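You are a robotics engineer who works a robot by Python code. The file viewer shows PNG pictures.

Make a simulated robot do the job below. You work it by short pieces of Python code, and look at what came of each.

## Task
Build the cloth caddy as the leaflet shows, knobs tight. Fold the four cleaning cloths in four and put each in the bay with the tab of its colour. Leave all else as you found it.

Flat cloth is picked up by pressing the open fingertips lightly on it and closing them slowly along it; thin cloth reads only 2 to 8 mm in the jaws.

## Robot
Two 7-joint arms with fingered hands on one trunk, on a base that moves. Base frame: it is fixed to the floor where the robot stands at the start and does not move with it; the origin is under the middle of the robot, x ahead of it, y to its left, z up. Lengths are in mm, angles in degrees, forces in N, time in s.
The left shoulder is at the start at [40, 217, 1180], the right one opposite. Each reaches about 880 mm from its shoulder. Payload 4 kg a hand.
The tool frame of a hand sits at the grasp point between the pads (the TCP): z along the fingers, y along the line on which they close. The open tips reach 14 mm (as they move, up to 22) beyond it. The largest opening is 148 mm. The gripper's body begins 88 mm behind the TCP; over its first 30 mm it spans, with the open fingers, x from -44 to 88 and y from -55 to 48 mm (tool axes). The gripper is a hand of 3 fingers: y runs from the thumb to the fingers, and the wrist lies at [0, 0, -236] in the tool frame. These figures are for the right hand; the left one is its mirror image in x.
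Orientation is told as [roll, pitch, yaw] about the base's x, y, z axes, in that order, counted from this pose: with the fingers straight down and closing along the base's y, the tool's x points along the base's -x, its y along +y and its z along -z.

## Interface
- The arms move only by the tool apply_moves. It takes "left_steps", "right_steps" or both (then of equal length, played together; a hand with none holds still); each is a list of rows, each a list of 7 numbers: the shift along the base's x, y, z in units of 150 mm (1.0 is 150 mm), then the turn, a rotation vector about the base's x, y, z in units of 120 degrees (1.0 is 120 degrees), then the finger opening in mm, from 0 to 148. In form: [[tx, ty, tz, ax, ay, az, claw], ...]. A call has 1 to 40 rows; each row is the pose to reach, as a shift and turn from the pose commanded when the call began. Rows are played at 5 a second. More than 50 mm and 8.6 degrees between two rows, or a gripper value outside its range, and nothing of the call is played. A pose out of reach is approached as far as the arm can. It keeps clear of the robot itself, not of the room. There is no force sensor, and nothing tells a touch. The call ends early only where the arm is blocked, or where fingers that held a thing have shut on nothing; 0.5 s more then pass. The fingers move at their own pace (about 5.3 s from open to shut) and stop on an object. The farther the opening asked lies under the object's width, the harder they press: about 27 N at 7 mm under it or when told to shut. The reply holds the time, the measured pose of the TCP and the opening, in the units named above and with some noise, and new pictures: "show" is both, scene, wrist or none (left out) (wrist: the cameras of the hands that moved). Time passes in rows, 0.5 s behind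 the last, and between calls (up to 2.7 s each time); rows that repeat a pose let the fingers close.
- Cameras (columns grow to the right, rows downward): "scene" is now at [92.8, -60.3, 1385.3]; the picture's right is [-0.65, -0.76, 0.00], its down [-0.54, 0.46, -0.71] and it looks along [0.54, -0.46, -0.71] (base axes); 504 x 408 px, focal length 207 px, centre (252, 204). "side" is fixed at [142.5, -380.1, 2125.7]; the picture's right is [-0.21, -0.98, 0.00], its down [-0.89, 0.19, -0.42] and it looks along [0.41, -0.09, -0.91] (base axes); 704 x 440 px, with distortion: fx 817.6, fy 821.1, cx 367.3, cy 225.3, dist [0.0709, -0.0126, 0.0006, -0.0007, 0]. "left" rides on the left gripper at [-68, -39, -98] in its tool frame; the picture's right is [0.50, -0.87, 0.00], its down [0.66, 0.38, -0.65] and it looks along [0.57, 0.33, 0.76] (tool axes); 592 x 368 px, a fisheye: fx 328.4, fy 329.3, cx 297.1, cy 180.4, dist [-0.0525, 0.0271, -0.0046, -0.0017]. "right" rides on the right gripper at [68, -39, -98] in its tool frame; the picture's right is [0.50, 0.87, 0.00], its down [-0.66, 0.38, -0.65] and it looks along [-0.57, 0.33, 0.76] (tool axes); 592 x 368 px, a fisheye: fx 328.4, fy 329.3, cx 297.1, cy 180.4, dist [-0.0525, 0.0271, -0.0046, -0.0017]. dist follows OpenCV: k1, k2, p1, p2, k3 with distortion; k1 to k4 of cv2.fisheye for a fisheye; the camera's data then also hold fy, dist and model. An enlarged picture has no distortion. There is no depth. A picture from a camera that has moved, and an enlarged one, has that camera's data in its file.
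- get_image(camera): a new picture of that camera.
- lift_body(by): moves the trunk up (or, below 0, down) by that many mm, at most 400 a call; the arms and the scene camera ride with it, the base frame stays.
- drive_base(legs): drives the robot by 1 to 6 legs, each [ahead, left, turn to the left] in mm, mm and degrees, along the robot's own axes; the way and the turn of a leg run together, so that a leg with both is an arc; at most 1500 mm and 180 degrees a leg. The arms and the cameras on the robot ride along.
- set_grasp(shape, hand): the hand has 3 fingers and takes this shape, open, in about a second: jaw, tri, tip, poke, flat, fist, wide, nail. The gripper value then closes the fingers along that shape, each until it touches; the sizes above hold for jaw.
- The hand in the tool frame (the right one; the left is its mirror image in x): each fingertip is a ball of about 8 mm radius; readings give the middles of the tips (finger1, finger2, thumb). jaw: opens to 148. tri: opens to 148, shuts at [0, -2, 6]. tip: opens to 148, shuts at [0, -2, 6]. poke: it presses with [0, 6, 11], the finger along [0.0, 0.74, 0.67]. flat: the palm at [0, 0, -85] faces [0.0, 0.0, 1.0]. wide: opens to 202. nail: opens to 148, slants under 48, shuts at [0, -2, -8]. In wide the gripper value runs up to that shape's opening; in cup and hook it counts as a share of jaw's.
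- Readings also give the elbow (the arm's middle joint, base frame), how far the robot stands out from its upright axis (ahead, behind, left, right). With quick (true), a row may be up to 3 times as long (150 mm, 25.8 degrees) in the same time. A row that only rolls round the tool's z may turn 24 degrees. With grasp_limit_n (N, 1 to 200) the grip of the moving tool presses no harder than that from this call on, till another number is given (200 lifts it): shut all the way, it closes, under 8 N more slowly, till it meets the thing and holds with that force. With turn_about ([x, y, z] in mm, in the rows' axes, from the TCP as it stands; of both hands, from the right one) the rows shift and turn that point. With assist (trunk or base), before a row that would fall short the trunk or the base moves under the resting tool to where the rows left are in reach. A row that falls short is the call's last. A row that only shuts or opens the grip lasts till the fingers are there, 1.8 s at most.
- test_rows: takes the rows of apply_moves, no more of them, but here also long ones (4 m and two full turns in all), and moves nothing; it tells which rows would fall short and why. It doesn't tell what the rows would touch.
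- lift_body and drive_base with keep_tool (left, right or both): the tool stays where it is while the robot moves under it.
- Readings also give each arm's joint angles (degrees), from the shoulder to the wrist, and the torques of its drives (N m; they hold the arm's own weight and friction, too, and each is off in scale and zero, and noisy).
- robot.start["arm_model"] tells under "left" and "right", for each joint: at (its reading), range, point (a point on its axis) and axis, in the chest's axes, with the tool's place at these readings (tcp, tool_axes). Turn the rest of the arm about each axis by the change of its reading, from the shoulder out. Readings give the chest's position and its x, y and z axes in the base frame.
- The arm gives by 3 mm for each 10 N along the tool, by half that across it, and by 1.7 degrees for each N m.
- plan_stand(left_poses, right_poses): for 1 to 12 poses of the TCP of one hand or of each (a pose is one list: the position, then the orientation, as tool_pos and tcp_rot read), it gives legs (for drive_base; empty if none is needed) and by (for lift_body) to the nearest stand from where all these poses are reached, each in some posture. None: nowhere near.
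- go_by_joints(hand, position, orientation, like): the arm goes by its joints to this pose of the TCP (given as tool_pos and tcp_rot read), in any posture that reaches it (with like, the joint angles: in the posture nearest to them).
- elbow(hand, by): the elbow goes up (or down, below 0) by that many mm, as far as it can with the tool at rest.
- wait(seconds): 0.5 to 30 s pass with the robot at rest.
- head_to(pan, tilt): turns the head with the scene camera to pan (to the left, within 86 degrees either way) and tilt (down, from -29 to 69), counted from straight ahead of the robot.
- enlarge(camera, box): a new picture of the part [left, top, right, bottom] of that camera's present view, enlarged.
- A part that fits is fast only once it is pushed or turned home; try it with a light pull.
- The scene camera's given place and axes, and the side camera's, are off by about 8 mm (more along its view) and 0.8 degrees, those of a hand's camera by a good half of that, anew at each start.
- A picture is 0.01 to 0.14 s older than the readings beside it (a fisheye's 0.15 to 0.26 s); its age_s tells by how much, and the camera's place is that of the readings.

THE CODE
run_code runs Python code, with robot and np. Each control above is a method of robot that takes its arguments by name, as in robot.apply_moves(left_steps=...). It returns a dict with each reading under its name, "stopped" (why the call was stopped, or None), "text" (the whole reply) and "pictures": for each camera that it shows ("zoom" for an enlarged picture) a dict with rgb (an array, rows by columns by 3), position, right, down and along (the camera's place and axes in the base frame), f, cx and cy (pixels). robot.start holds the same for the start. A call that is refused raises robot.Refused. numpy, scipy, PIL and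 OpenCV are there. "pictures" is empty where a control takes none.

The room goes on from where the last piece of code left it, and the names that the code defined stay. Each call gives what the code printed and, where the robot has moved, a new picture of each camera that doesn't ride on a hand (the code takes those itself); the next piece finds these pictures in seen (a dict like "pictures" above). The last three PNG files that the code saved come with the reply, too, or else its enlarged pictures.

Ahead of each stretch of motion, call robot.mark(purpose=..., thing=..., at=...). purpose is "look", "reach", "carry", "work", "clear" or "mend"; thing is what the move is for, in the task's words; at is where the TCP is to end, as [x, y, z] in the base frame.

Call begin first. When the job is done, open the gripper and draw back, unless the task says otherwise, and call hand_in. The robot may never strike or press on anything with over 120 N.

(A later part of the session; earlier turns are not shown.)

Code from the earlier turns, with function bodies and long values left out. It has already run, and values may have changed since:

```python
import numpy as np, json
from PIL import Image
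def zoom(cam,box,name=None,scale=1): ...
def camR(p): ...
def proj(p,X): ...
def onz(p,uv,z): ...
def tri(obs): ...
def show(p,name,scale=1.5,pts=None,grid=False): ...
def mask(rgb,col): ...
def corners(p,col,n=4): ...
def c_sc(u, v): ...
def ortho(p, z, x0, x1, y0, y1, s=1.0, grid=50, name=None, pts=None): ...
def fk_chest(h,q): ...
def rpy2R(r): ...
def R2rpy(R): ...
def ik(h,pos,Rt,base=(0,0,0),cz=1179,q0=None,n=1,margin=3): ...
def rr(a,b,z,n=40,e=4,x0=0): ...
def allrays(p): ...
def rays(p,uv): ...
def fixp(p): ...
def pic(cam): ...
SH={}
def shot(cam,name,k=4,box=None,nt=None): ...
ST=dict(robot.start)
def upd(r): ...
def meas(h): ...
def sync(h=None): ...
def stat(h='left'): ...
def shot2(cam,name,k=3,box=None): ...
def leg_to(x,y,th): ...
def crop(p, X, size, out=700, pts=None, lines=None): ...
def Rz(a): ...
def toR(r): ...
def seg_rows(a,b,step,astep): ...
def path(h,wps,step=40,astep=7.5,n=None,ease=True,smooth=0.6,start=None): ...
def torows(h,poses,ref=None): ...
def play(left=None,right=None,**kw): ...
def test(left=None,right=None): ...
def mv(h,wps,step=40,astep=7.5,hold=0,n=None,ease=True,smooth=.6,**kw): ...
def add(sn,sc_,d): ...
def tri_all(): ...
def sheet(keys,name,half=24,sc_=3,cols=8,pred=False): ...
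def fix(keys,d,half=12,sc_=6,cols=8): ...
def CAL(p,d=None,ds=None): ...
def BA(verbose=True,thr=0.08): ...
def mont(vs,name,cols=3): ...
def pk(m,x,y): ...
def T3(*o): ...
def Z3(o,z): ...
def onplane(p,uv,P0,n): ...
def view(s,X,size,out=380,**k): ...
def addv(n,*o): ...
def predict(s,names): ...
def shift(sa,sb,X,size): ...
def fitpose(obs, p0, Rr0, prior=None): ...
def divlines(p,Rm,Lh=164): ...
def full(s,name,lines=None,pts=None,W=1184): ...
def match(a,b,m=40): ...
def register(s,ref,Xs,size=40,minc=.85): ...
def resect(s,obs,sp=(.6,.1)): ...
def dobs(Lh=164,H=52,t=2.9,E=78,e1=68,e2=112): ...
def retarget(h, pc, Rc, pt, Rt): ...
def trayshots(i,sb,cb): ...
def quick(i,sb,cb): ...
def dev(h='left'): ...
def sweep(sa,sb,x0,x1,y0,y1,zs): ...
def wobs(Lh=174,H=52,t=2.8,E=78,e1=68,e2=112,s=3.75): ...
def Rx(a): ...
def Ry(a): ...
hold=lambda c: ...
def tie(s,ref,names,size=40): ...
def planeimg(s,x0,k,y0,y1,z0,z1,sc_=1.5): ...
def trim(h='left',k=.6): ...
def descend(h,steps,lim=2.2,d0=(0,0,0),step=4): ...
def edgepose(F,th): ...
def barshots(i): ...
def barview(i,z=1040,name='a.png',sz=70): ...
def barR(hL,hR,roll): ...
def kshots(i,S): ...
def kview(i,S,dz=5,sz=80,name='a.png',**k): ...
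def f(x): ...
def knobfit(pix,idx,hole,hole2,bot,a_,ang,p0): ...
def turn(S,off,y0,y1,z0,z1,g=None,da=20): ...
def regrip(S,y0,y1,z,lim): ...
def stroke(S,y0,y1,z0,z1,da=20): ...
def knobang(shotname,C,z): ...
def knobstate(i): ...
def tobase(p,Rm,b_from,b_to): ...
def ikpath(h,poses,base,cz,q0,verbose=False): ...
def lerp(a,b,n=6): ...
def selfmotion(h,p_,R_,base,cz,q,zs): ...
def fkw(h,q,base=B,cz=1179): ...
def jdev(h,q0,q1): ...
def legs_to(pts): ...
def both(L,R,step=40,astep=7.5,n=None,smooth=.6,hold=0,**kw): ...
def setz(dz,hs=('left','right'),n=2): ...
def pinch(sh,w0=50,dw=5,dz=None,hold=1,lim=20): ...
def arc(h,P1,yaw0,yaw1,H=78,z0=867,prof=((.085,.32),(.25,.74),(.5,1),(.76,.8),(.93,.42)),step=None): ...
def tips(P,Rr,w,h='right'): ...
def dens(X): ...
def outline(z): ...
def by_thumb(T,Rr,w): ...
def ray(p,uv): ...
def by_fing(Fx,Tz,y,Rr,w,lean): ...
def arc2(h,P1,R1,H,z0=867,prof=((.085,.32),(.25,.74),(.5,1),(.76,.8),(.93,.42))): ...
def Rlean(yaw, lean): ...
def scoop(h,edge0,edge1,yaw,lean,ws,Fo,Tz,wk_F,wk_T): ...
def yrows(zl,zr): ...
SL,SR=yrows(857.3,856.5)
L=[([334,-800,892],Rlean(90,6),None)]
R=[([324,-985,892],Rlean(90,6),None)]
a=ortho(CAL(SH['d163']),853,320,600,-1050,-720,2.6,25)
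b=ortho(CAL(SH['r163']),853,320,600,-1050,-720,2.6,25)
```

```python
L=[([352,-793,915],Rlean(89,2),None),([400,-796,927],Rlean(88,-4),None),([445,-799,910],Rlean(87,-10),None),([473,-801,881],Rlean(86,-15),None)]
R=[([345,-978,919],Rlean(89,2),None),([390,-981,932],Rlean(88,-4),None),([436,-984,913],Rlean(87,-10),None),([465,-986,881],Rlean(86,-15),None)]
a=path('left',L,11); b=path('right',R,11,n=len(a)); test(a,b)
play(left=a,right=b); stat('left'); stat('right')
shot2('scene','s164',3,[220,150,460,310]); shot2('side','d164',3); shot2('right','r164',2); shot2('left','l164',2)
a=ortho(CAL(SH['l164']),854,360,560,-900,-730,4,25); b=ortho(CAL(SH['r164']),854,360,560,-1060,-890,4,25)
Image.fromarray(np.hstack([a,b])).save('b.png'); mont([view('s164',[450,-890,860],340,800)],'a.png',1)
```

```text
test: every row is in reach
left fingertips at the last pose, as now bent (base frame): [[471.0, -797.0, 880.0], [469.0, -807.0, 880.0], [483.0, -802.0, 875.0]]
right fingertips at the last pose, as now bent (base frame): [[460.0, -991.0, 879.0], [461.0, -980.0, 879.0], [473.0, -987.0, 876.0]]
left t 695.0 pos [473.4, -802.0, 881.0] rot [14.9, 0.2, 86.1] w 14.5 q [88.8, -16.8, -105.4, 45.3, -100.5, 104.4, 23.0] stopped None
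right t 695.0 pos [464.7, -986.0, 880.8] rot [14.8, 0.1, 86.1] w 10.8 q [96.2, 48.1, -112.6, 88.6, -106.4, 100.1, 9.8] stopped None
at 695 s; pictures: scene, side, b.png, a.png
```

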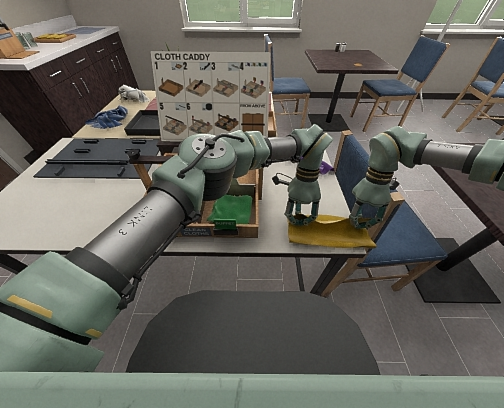

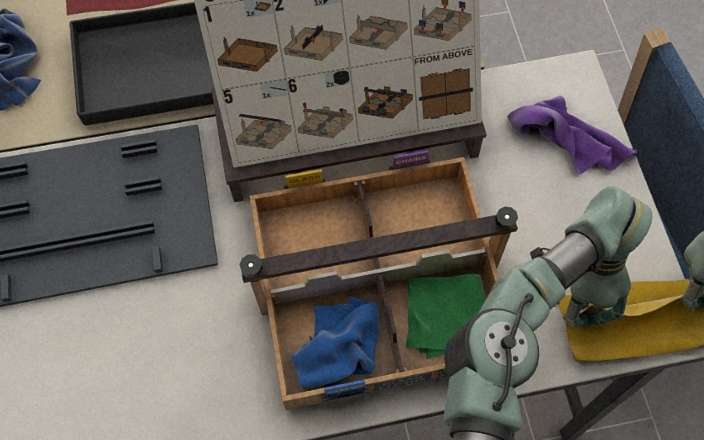

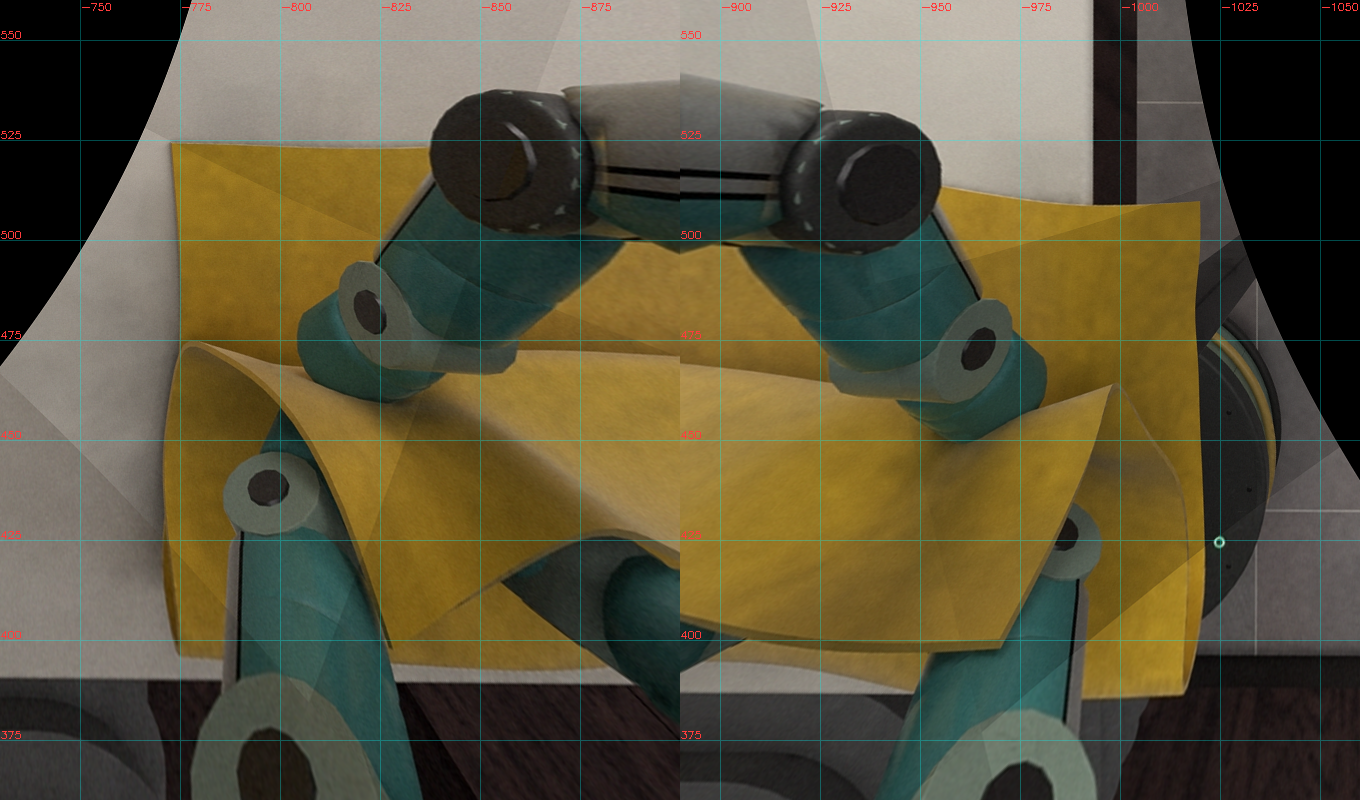

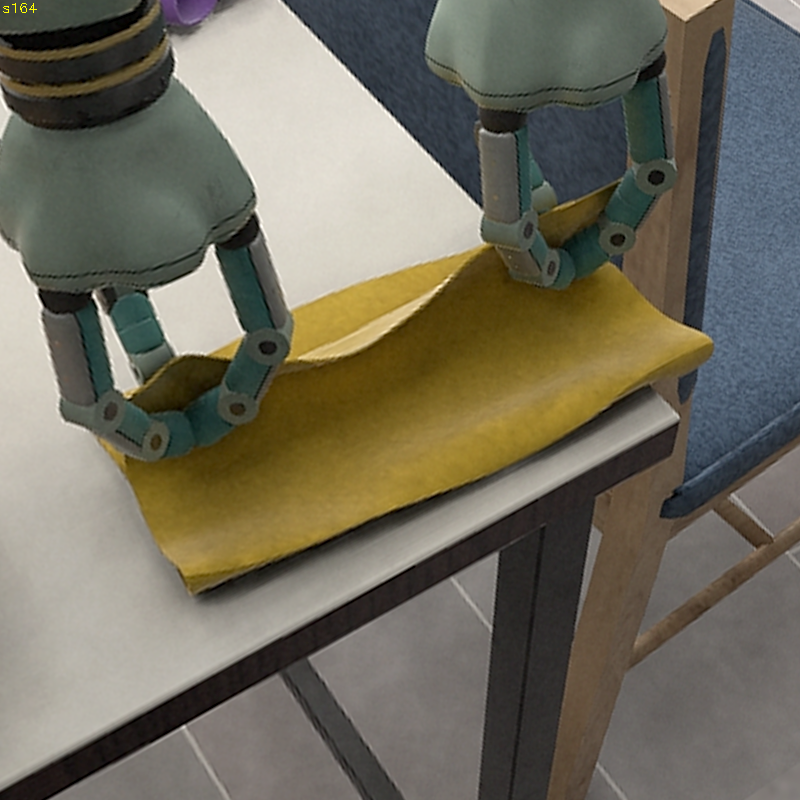

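```python
both([([489,-802,880],Rlean(86,-6),32),([516,-804,879],Rlean(86,6),66)],[([479,-988,880],Rlean(86,-6),32),([502,-990,879],Rlean(86,6),66)],n=13)
both([([516,-806,905],None,70),([470,-790,960],Rlean(100,0),70)],[([502,-990,905],None,70),([470,-1005,935],Rlean(125,8),90)],step=16)
shot2('scene','s165',3,[220,150,460,310]); shot2('side','d165',3); shot2('right','r165',2); shot2('left','l165',2)
a=ortho(CAL(SH['s165']),854,360,560,-1060,-730,2.6,25); b=ortho(CAL(SH['r165']),854,360,560,-1060,-730,2.6,25)
Image.fromarray(np.hstack([a,b])).save('b.png'); mont([view('s165',[450,-890,860],340,800),view('r165',[450,-980,855],220,800)],'a.png',2)
```

```text
left t 698.1 pos [515.8, -804.6, 878.9] rot [-6.0, -0.2, 86.1] w 66.0 q [91.4, -12.2, -106.0, 62.6, -113.1, 88.3, 45.5] stopped None
right t 698.1 pos [501.6, -989.9, 879.2] rot [-6.1, -0.2, 86.1] w 65.2 q [94.5, 54.9, -108.1, 101.4, -119.8, 84.6, 26.8] stopped None
left t 700.5 pos [470.2, -790.2, 960.1] rot [0.0, -0.2, 99.9] w 70.0 q [99.8, -7.8, -100.4, 73.1, -107.5, 98.2, 59.1] stopped None
right t 700.5 pos [469.8, -1005.6, 935.0] rot [-8.1, 0.1, 124.9] w 89.5 q [105.1, 62.8, -111.4, 108.1, -112.6, 85.9, -15.9] stopped None
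at 700 s; pictures: scene, side, b.png, a.png
```

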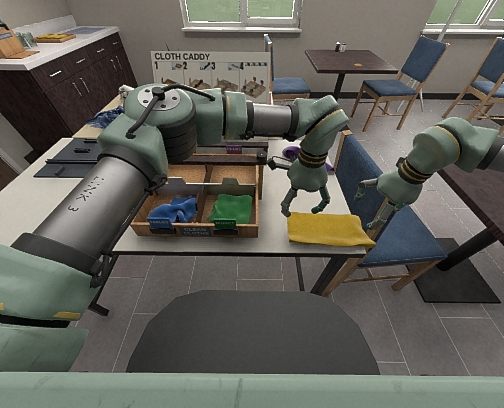

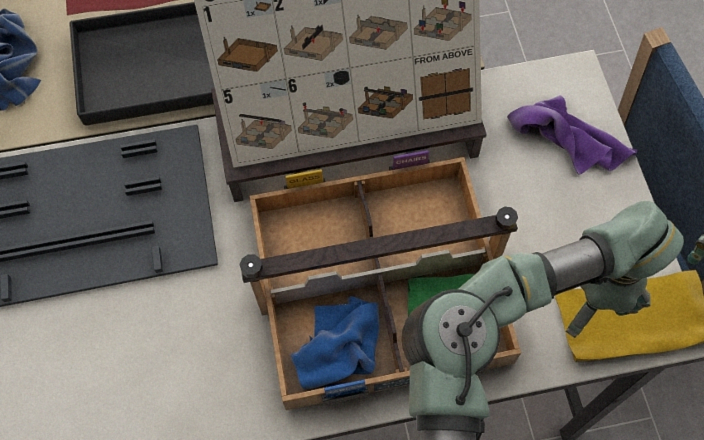

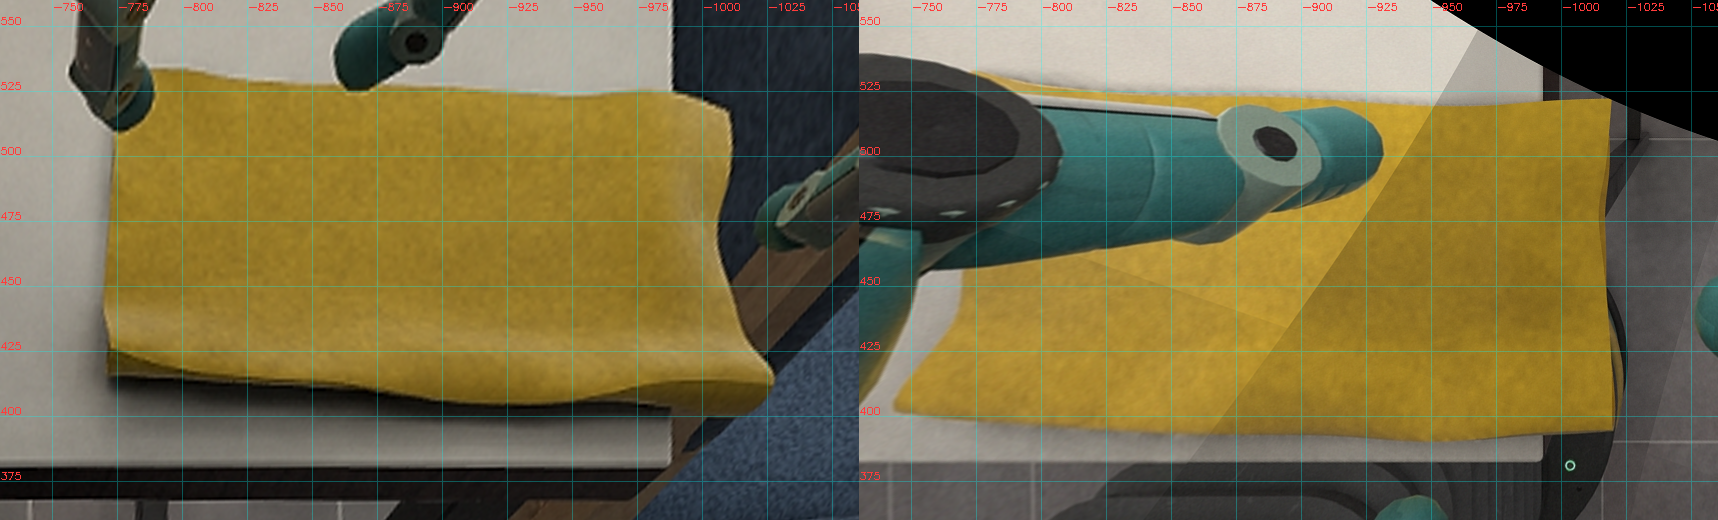

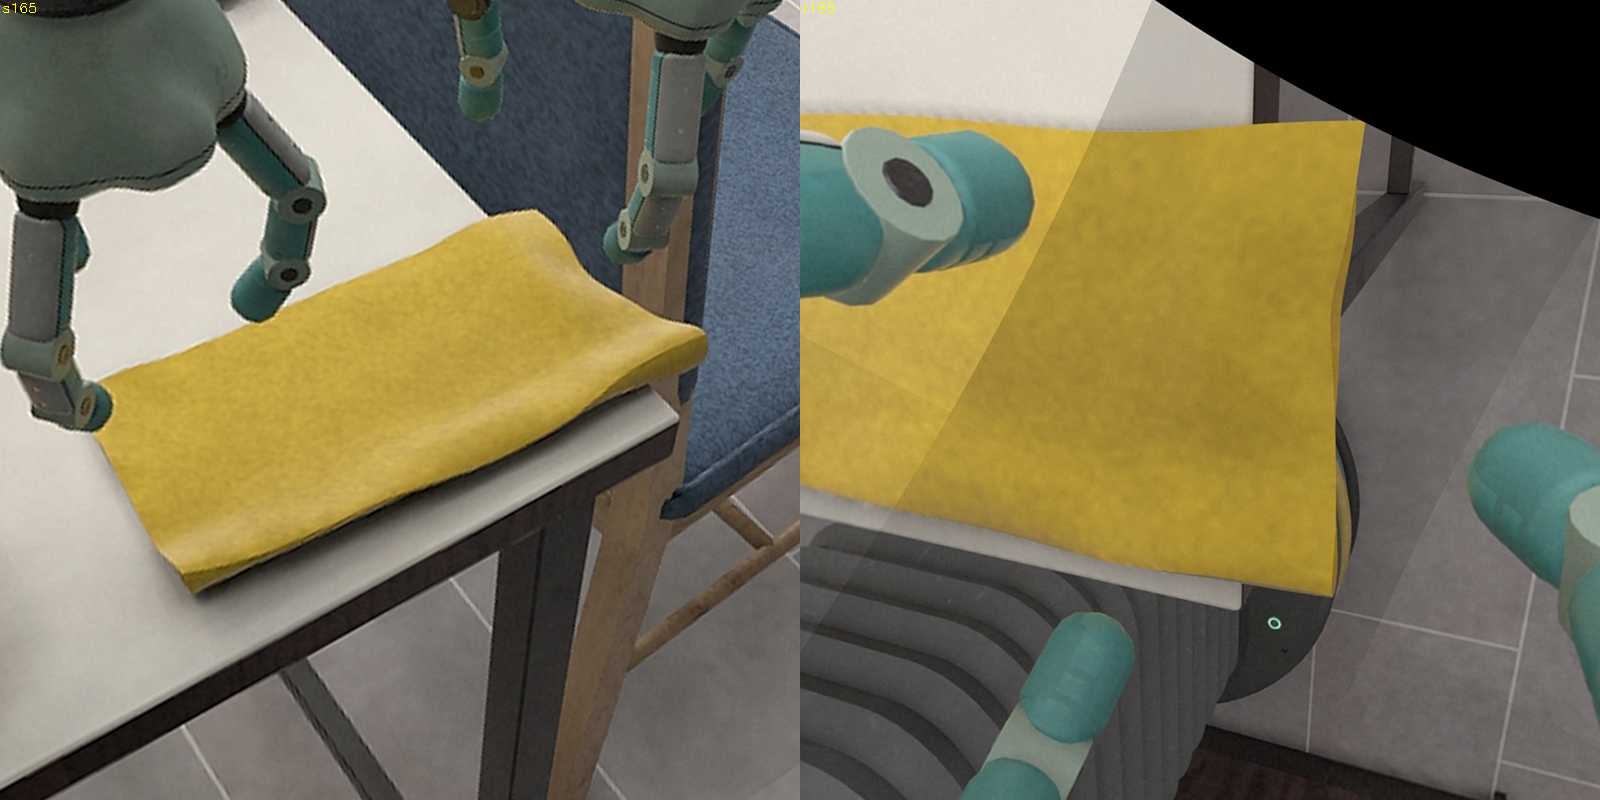

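```python
ws=list(np.arange(92,3,-5.))+[0.]
SR=scoop('right',[462,-993],[462,-993],178,36,ws,[6.5,12.5,14,39],[870,860,857.6],[0,22,45,92],[0,24,45])
print([tips(*r_)[[0,2],1:].round().tolist() for r_ in SR[::3]])
R=[(SR[0][0]+[0,0,62],SR[0][1],92),(SR[0][0]+[0,0,8],None,None,12),(SR[0][0],None,None,4)]
L=[([420,-700,1000],Rlean(100,0),70),([400,-540,1015],Rlean(90,0),70)]
b=path('right',R,16,6); a=path('left',L,25,n=len(b)); test(a,b); test(None,b+SR)
robot.mark(purpose='reach',thing='yellow cloth: the right end of the strip',at=[float(v) for v in SR[0][0].round()])
play(left=a,right=b); stat('left'); stat('right'); dev('right')
shot2('scene','s166',3,[220,150,460,310]); shot2('right','r166',2)
full('r166','c.png',W=1000); mont([view('s166',[460,-1020,860],260,800)],'a.png',1)
```

```text
[[[-1034.0, 810.0], [-966.0, 858.0]], [[-1025.0, 817.0], [-968.0, 858.0]], [[-1017.0, 823.0], [-969.0, 858.0]], [[-1009.0, 830.0], [-970.0, 858.0]], [[-1007.0, 838.0], [-977.0, 859.0]], [[-1005.0, 848.0], [-984.0, 863.0]], [[-1000.0, 863.0], [-990.0, 870.0]]]
test: every row is in reach
left fingertips at the last pose, as now bent (base frame): [[379.0, -503.0, 1009.0], [379.0, -577.0, 1009.0], [443.0, -540.0, 1009.0]]
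right fingertips at the last pose, as now bent (base frame): [[507.0, -1033.0, 811.0], [416.0, -1030.0, 811.0], [463.0, -968.0, 857.0]]
test: every row is in reach
right fingertips at the last pose, as now bent (base frame): [[507.0, -1019.0, 850.0], [416.0, -1016.0, 850.0], [464.0, -954.0, 897.0]]
left t 704.8 pos [399.5, -540.5, 1015.1] rot [0.0, 0.1, 90.2] w 70.0 q [108.8, 33.6, -99.0, 119.5, -106.9, 100.6, 53.0] stopped None
right t 704.8 pos [461.2, -1013.6, 831.3] rot [-36.4, -0.2, 178.1] w 91.2 q [80.2, 65.7, -105.1, 82.2, -69.6, 69.8, -109.6] stopped None
dev [-0.1  0.1  0.6] [0.4 0.2 0.1] tq [15.43, 2.1, 7.65, -0.47, 0.18, 0.09, 0.23]
at 705 s; pictures: scene, side, c.png, a.png
```

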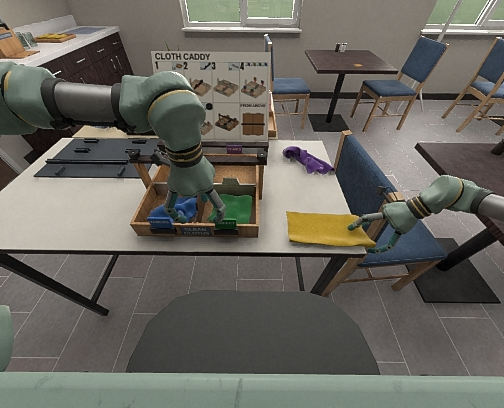

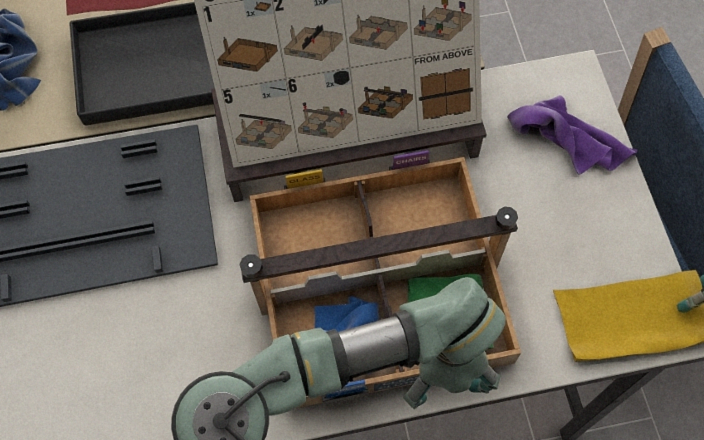

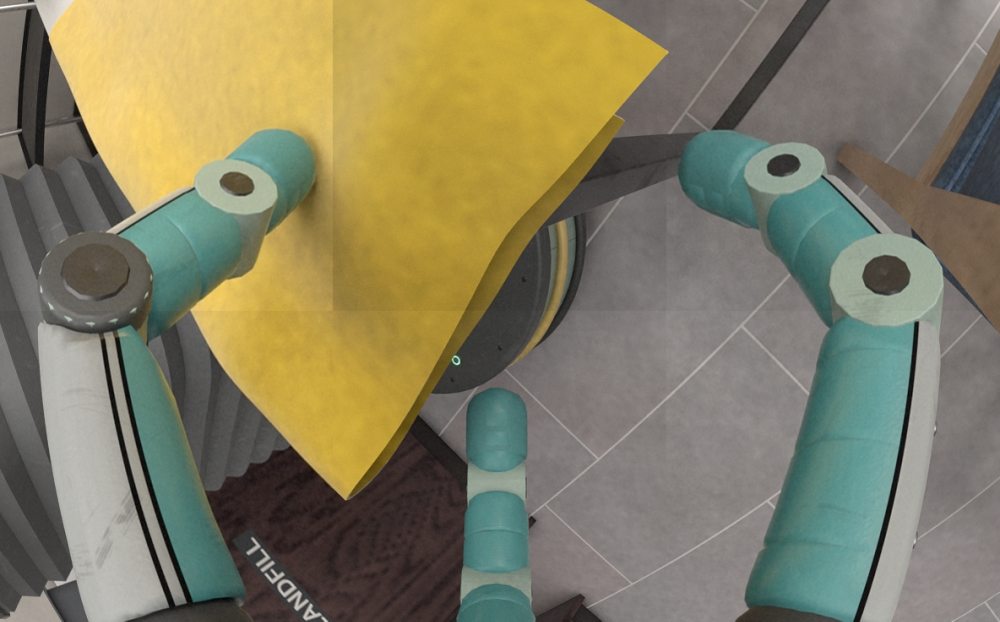

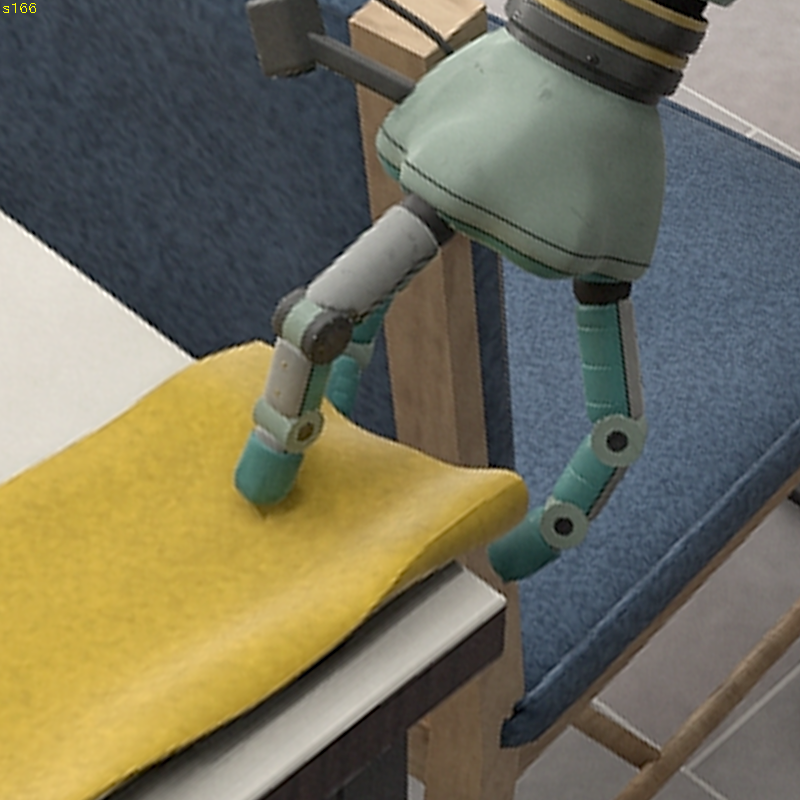

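```python
robot.mark(purpose='work',thing='yellow cloth: pinch the end of the strip',at=[float(v) for v in SR[-1][0].round()])
play(right=SR[1:],grasp_limit_n=20); stat('right'); dev('right'); print(ST['right_fingertips'])
shot2('scene','s167',3,[220,150,460,310]); shot2('right','r167',2); shot2('side','d167',3)
full('r167','c.png',W=900); mont([view('s167',[460,-960,860],260,700)],'a.png',1); ortho(CAL(SH['d167']),854,360,560,-1060,-730,2.6,25,'b.png');
```

```text
right t 709.2 pos [461.7, -1000.1, 870.0] rot [-36.1, -0.1, 178.0] w 0.0 q [85.0, 67.2, -104.4, 87.5, -73.0, 72.1, -103.4] stopped None
dev [-0.1 -0.3 -0.2] [ 0.1  0.1 -0. ] tq [15.92, 1.34, 8.11, -0.38, 0.35, 0.01, 0.26]
[[5.4, 3.4, 7.8], [-5.6, 2.8, 7.5], [0.2, -11.9, 8.0]]
at 709 s; pictures: scene, side, c.png, a.png, b.png
```

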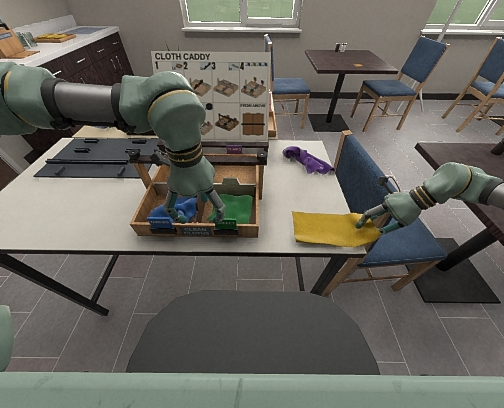

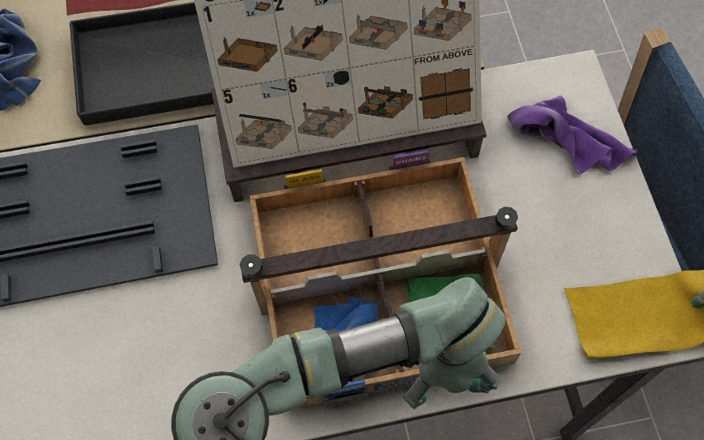

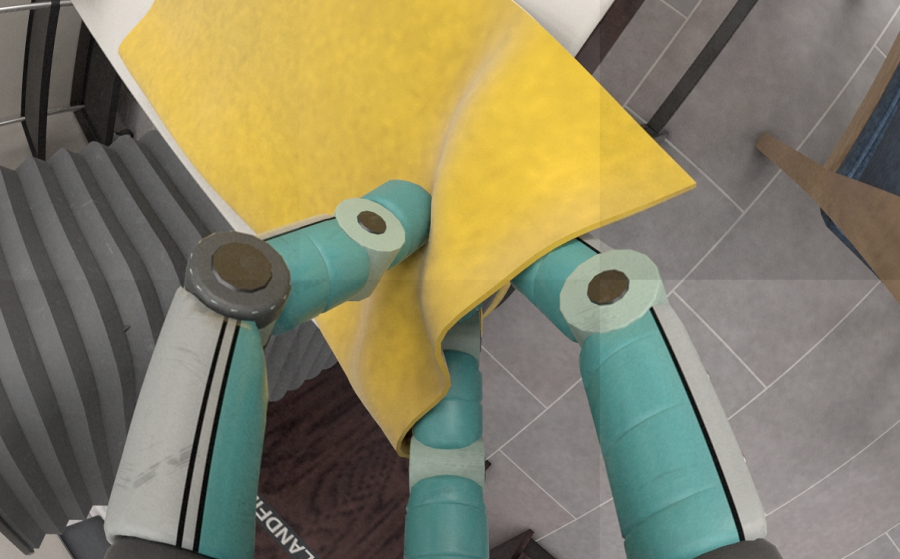

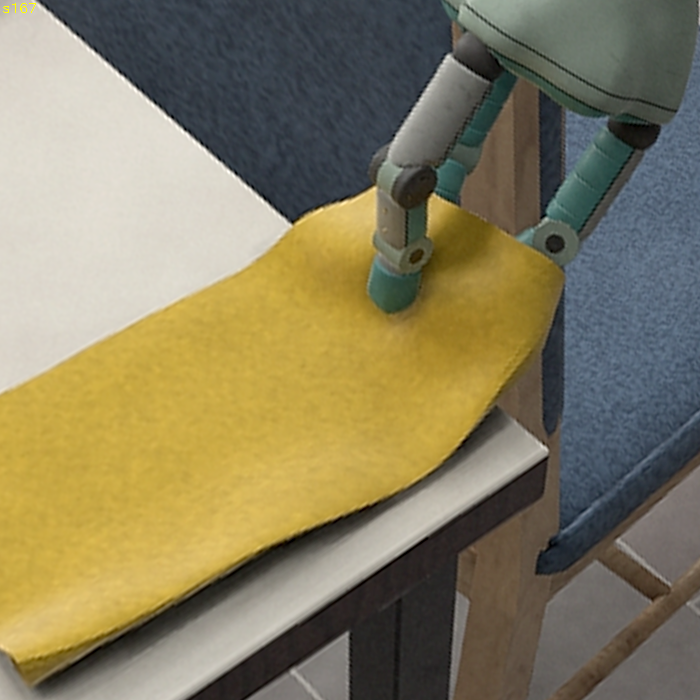

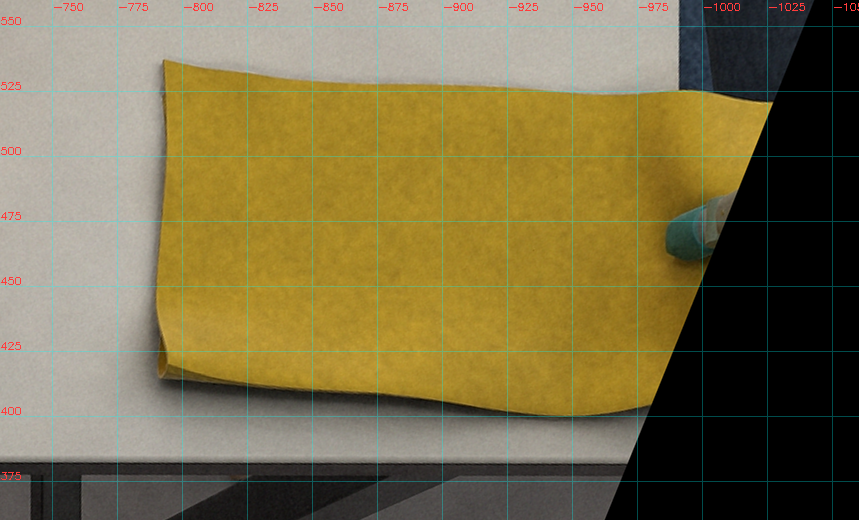

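```python
robot.mark(purpose='work',thing='yellow cloth: second fold',at=[463,-930,886])
w=[([460,-1030,893],Rlean(178,32),None),([458,-1070,916],Rlean(178,28),None)]
test(None,path('right',w,9)); mv('right',w,step=9); dev('right')
shot2('scene','s168',3,[220,150,460,310]); shot2('right','r168',2); shot2('side','d168',3)
mont([view('s168',[460,-1000,880],280,700)],'a.png',1); ortho(CAL(SH['d168']),854,360,560,-1060,-730,2.6,25,'b.png');
```

```text
test: every row is in reach
right fingertips at the last pose, as now bent (base frame): [[463.0, -1070.0, 907.0], [453.0, -1069.0, 907.0], [459.0, -1057.0, 915.0]]
right t 712.2 pos [457.6, -1069.8, 915.3] rot [-28.3, 0.0, 177.9] w 0.0 q [94.5, 70.9, -106.0, 84.5, -83.8, 86.1, -107.3] stopped None
dev [-0.4  0.2 -0.7] [ 0.3 -0.  -0.1] tq [15.73, -0.93, 8.27, -0.47, 0.17, 0.19, 0.16]
at 712 s; pictures: scene, side, a.png, b.png
```

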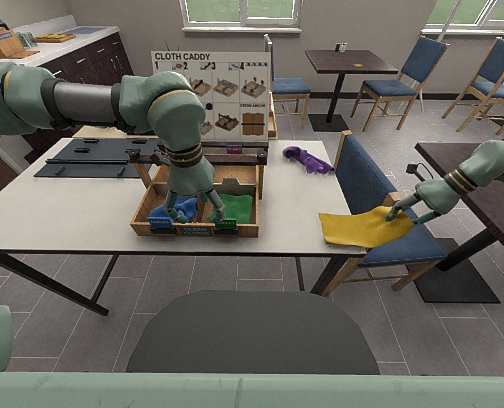

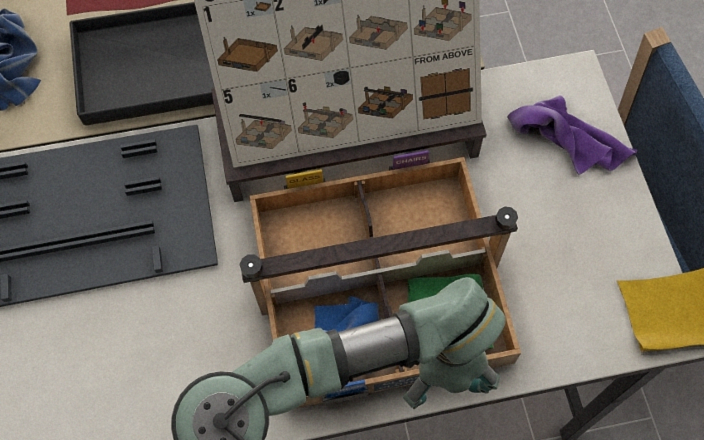

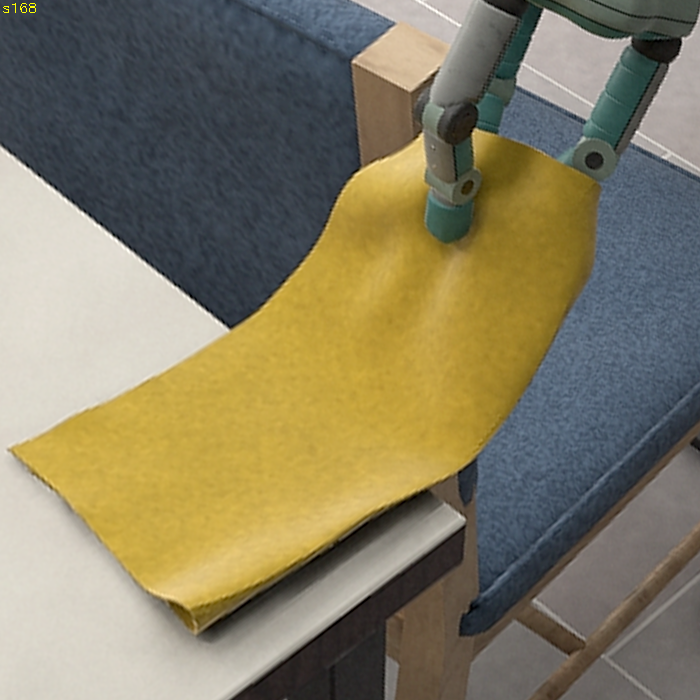

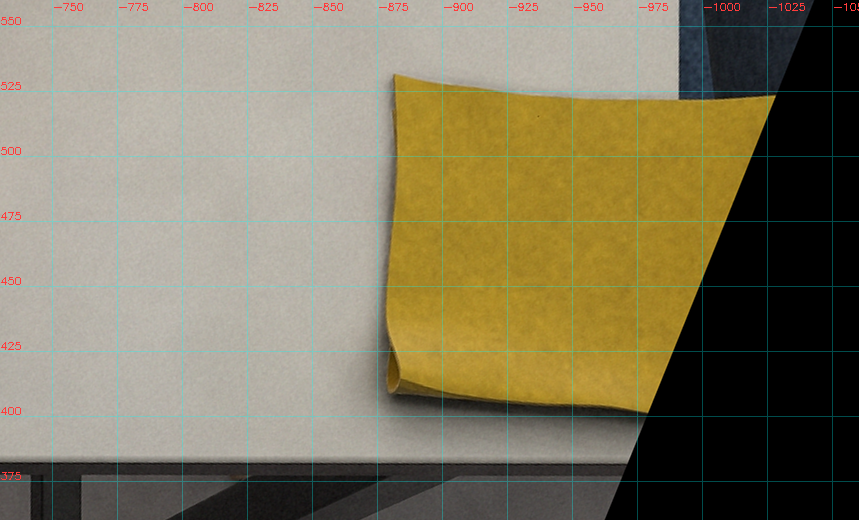

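```python
w=[([459,-1040,931],Rlean(178,18),None),([461,-1004,937],Rlean(178,3),None),([463,-963,918],Rlean(178,-12),None),([464,-933,886],Rlean(178,-22),None)]
test(None,path('right',w,11,5)); mv('right',w,step=11,astep=5); dev('right')
shot2('scene','s169',3,[220,150,460,310]); shot2('right','r169',2); shot2('side','d169',3)
full('r169','c.png',W=900); mont([view('s169',[460,-940,870],220,700)],'a.png',1); ortho(CAL(SH['s169']),854,360,560,-1060,-830,3.5,25,'b.png');
```

```text
test: every row is in reach
right fingertips at the last pose, as now bent (base frame): [[469.0, -939.0, 880.0], [459.0, -939.0, 880.0], [464.0, -925.0, 875.0]]
right t 716.6 pos [463.8, -932.6, 886.0] rot [21.8, 0.1, 178.0] w 0.0 q [103.2, 34.8, -122.5, 106.7, -125.0, 100.8, -49.0] stopped None
dev [-0.2  0.4  0. ] [ 0.2 -0.1  0. ] tq [19.67, -0.84, 6.89, -0.66, -0.32, 0.04, 0.26]
at 717 s; pictures: scene, side, c.png, a.png, b.png
```

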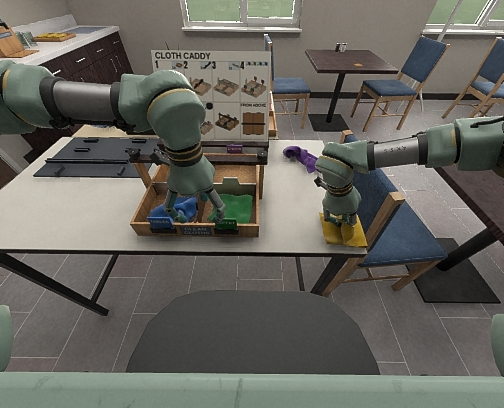

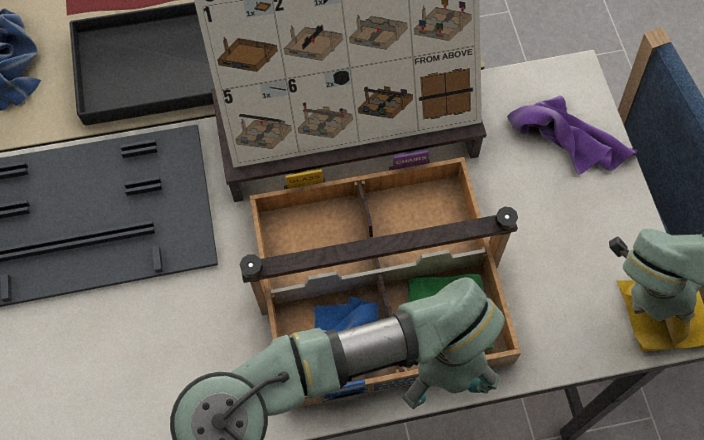

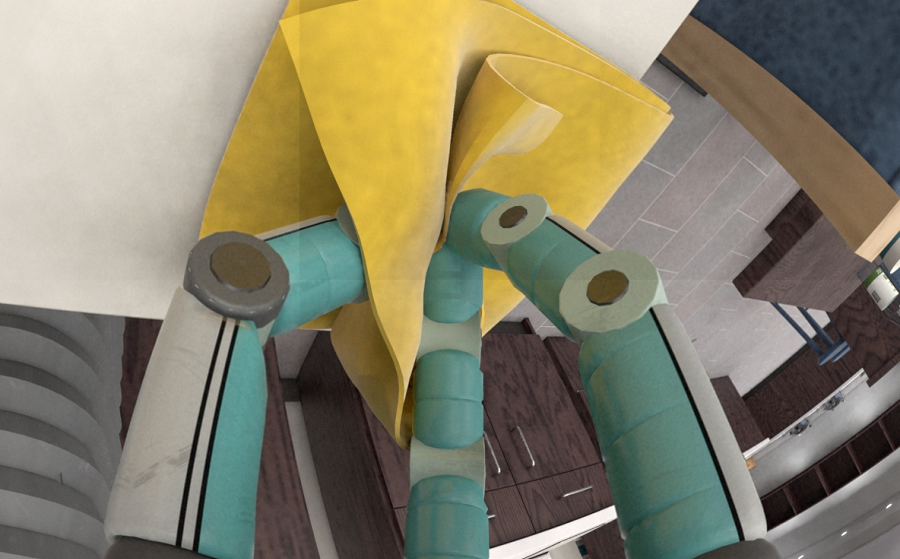

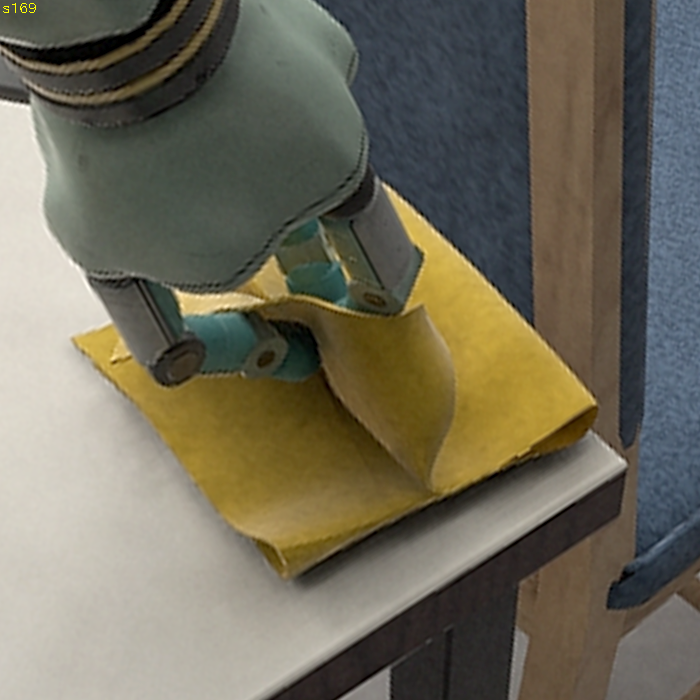

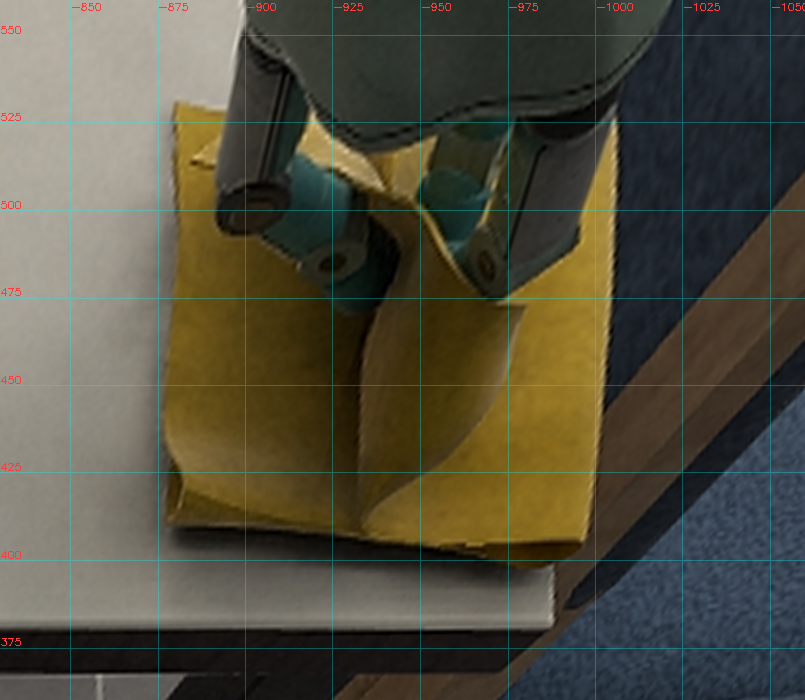

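```python
mv('right',[([464,-922,885],Rlean(178,-10),36),([465,-890,882],Rlean(178,6),72)],n=13)
mv('right',[([465,-886,912],None,76),([463,-965,925],Rlean(178,24),76)],step=16)
shot2('scene','s170',3,[220,150,460,310]); shot2('right','r170',2); shot2('side','d170',3)
full('r170','c.png',W=900); mont([view('s170',[460,-940,870],220,700)],'a.png',1); ortho(CAL(SH['s170']),856,360,560,-1060,-830,3.5,25,'b.png');
```

```text
right t 719.6 pos [465.2, -891.8, 881.9] rot [-6.0, -0.2, 178.0] w 71.2 q [95.0, 48.2, -107.8, 107.3, -112.0, 83.4, -54.3] stopped None
right t 722.6 pos [463.6, -966.0, 924.6] rot [-24.1, 0.0, 178.0] w 75.8 q [93.3, 64.6, -100.6, 99.9, -92.7, 80.9, -81.4] stopped None
at 723 s; pictures: scene, side, c.png, a.png, b.png
```

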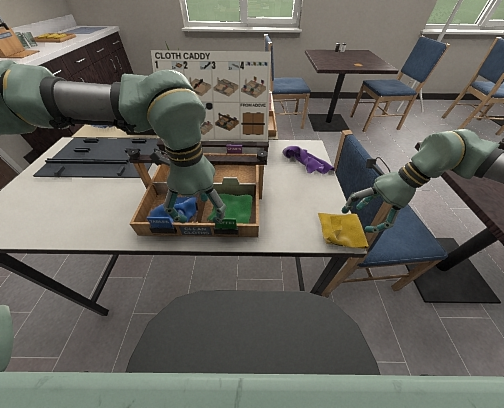

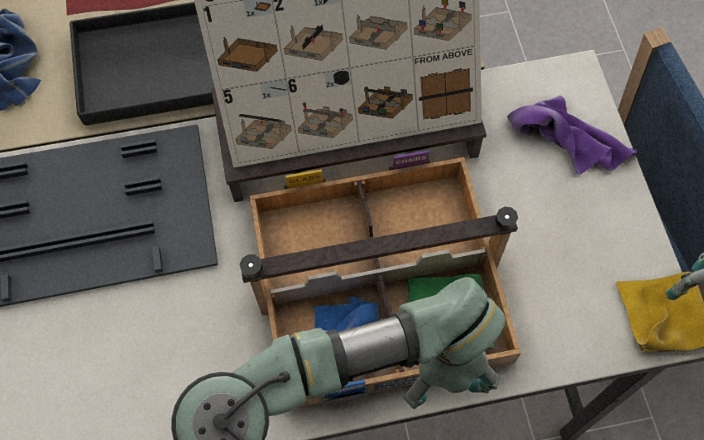

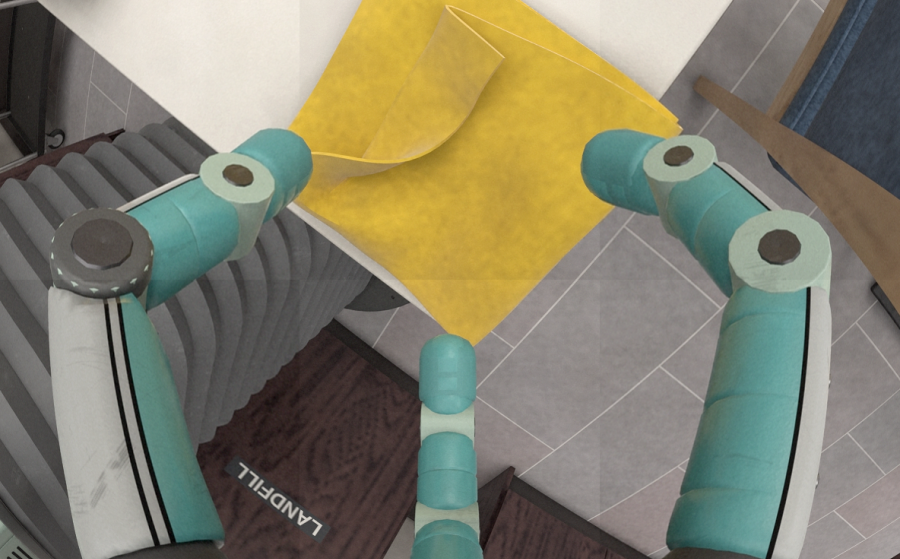

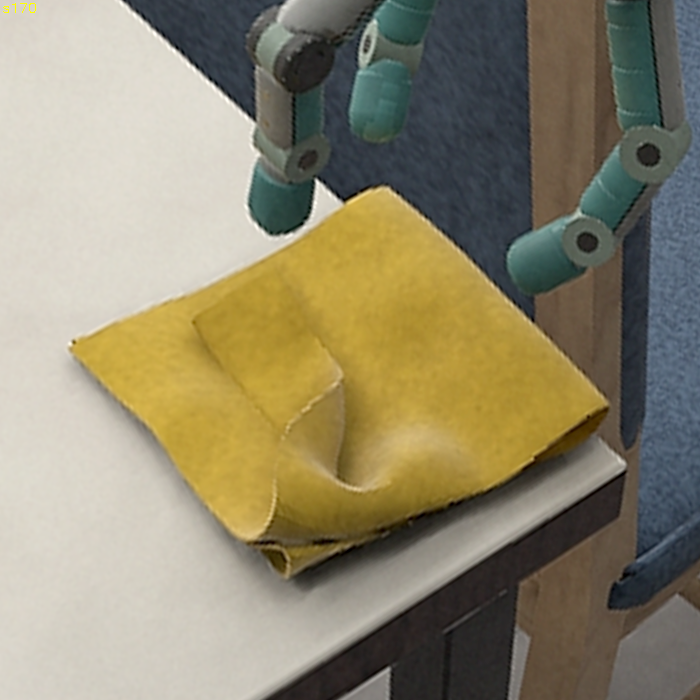

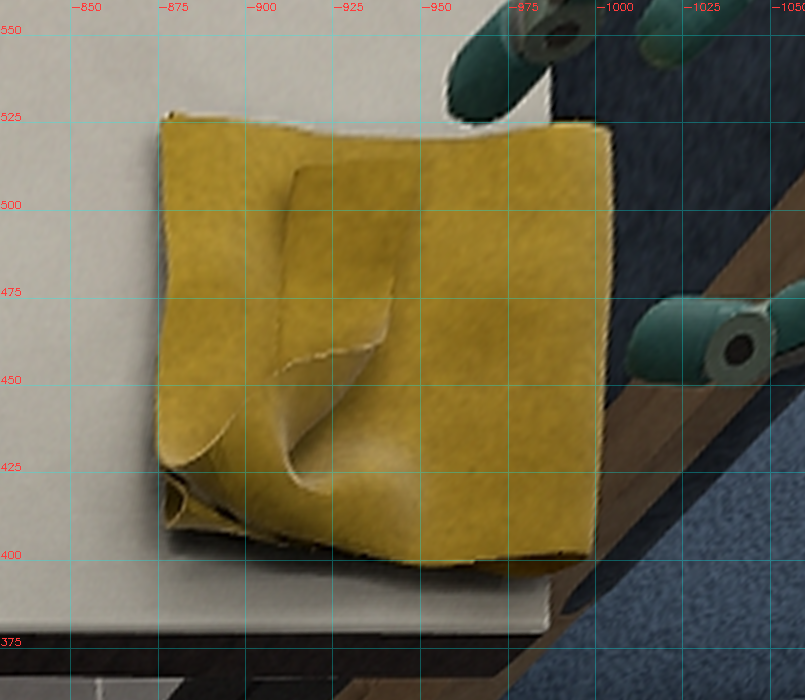

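```python
print(T3(('c',503,57),('a',290,268)), T3(('c',405,162),('a',342,378)), T3(('c',447,7),('a',195,320)))
mont([view('r170',[480,-930,862],130,800),view('d170',[480,-930,862],130,800)],'a.png',2)
```

```text
(array([ 499.81, -944.11,  871.75]), [1.7, 1.7]) (array([ 450.05, -931.09,  871.76]), [1.3, 1.3]) (array([ 504.97, -913.31,  862.31]), [1.3, 1.3])
at 723 s; pictures: a.png
```

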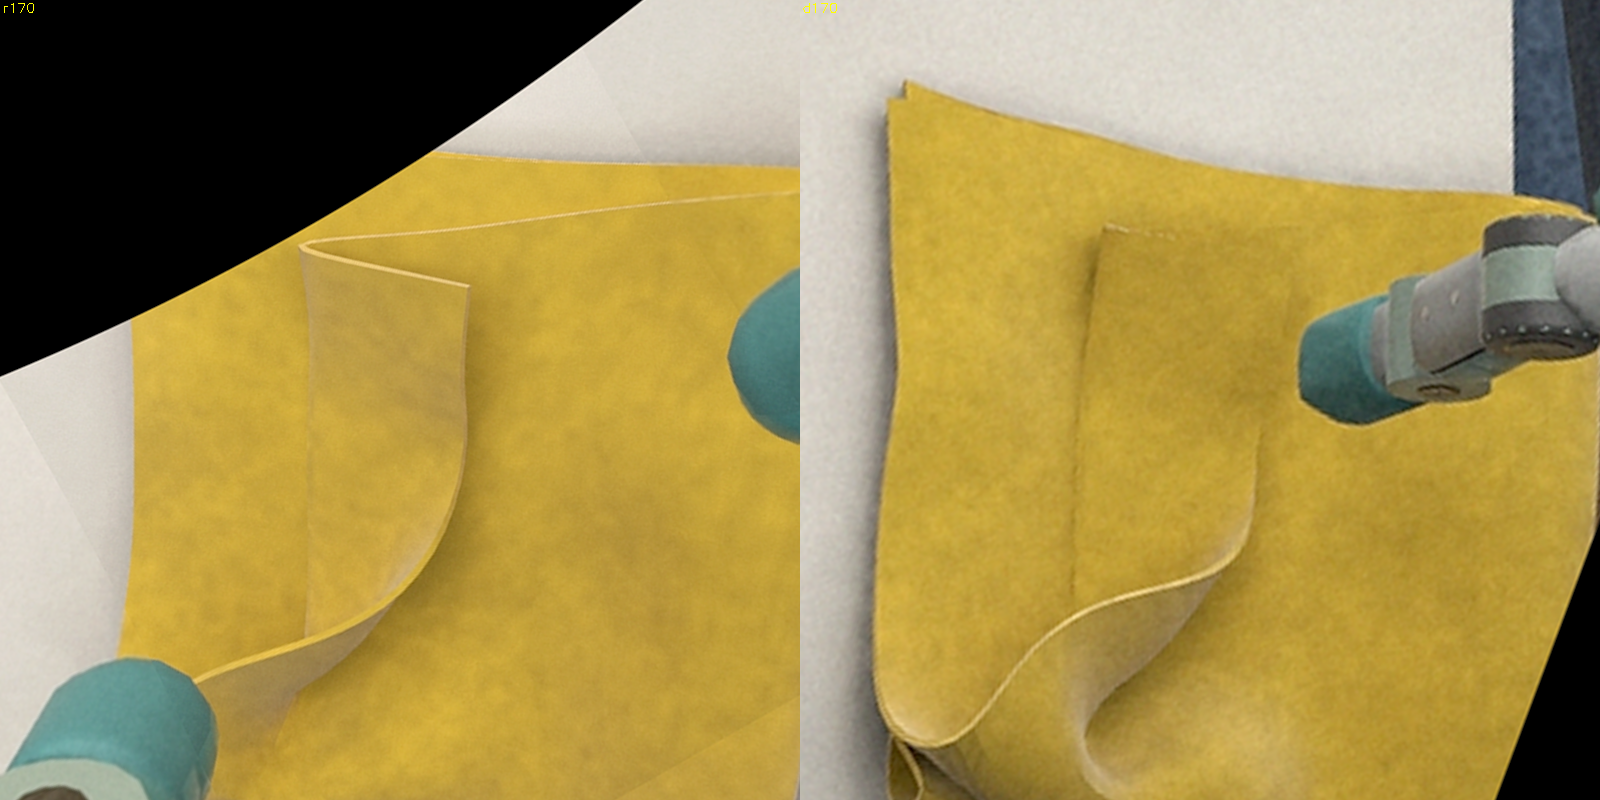

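```python
def by_fingers(F,Rr,w): return np.array(F,float)-Rr@np.array([0,(8+w/2)/2,6])
Rw=Rlean(178,24)
w=[(by_fingers([471,-966,885],Rw,46),Rw,46),(by_fingers([471,-958,868],Rw,46),None,None,6),(by_fingers([472,-912,868.5],Rw,46),None,None,7),(by_fingers([473,-886,872],Rw,46),None,None,7),(by_fingers([472,-884,900],Rw,46),None,50,12),([463,-965,925],Rlean(178,28),72,16)]
robot.mark(purpose='mend',thing='yellow cloth: sweep the turned-back hem flat',at=[472,-880,880])
mv('right',w,step=12)
shot2('scene','s171',3,[220,150,460,310]); shot2('right','r171',2); shot2('side','d171',3)
full('r171','c.png',W=900); mont([view('s171',[460,-940,870],220,700),view('d171',[460,-940,870],220,700)],'a.png',2); ortho(CAL(SH['r171']),860,360,560,-1060,-830,3.5,25,'b.png');
```

```text
right t 728.5 pos [463.1, -965.0, 925.1] rot [-28.0, -0.2, 178.1] w 71.2 q [90.4, 65.7, -98.1, 98.3, -89.1, 79.8, -84.7] stopped None
at 729 s; pictures: scene, side, c.png, a.png, b.png
```

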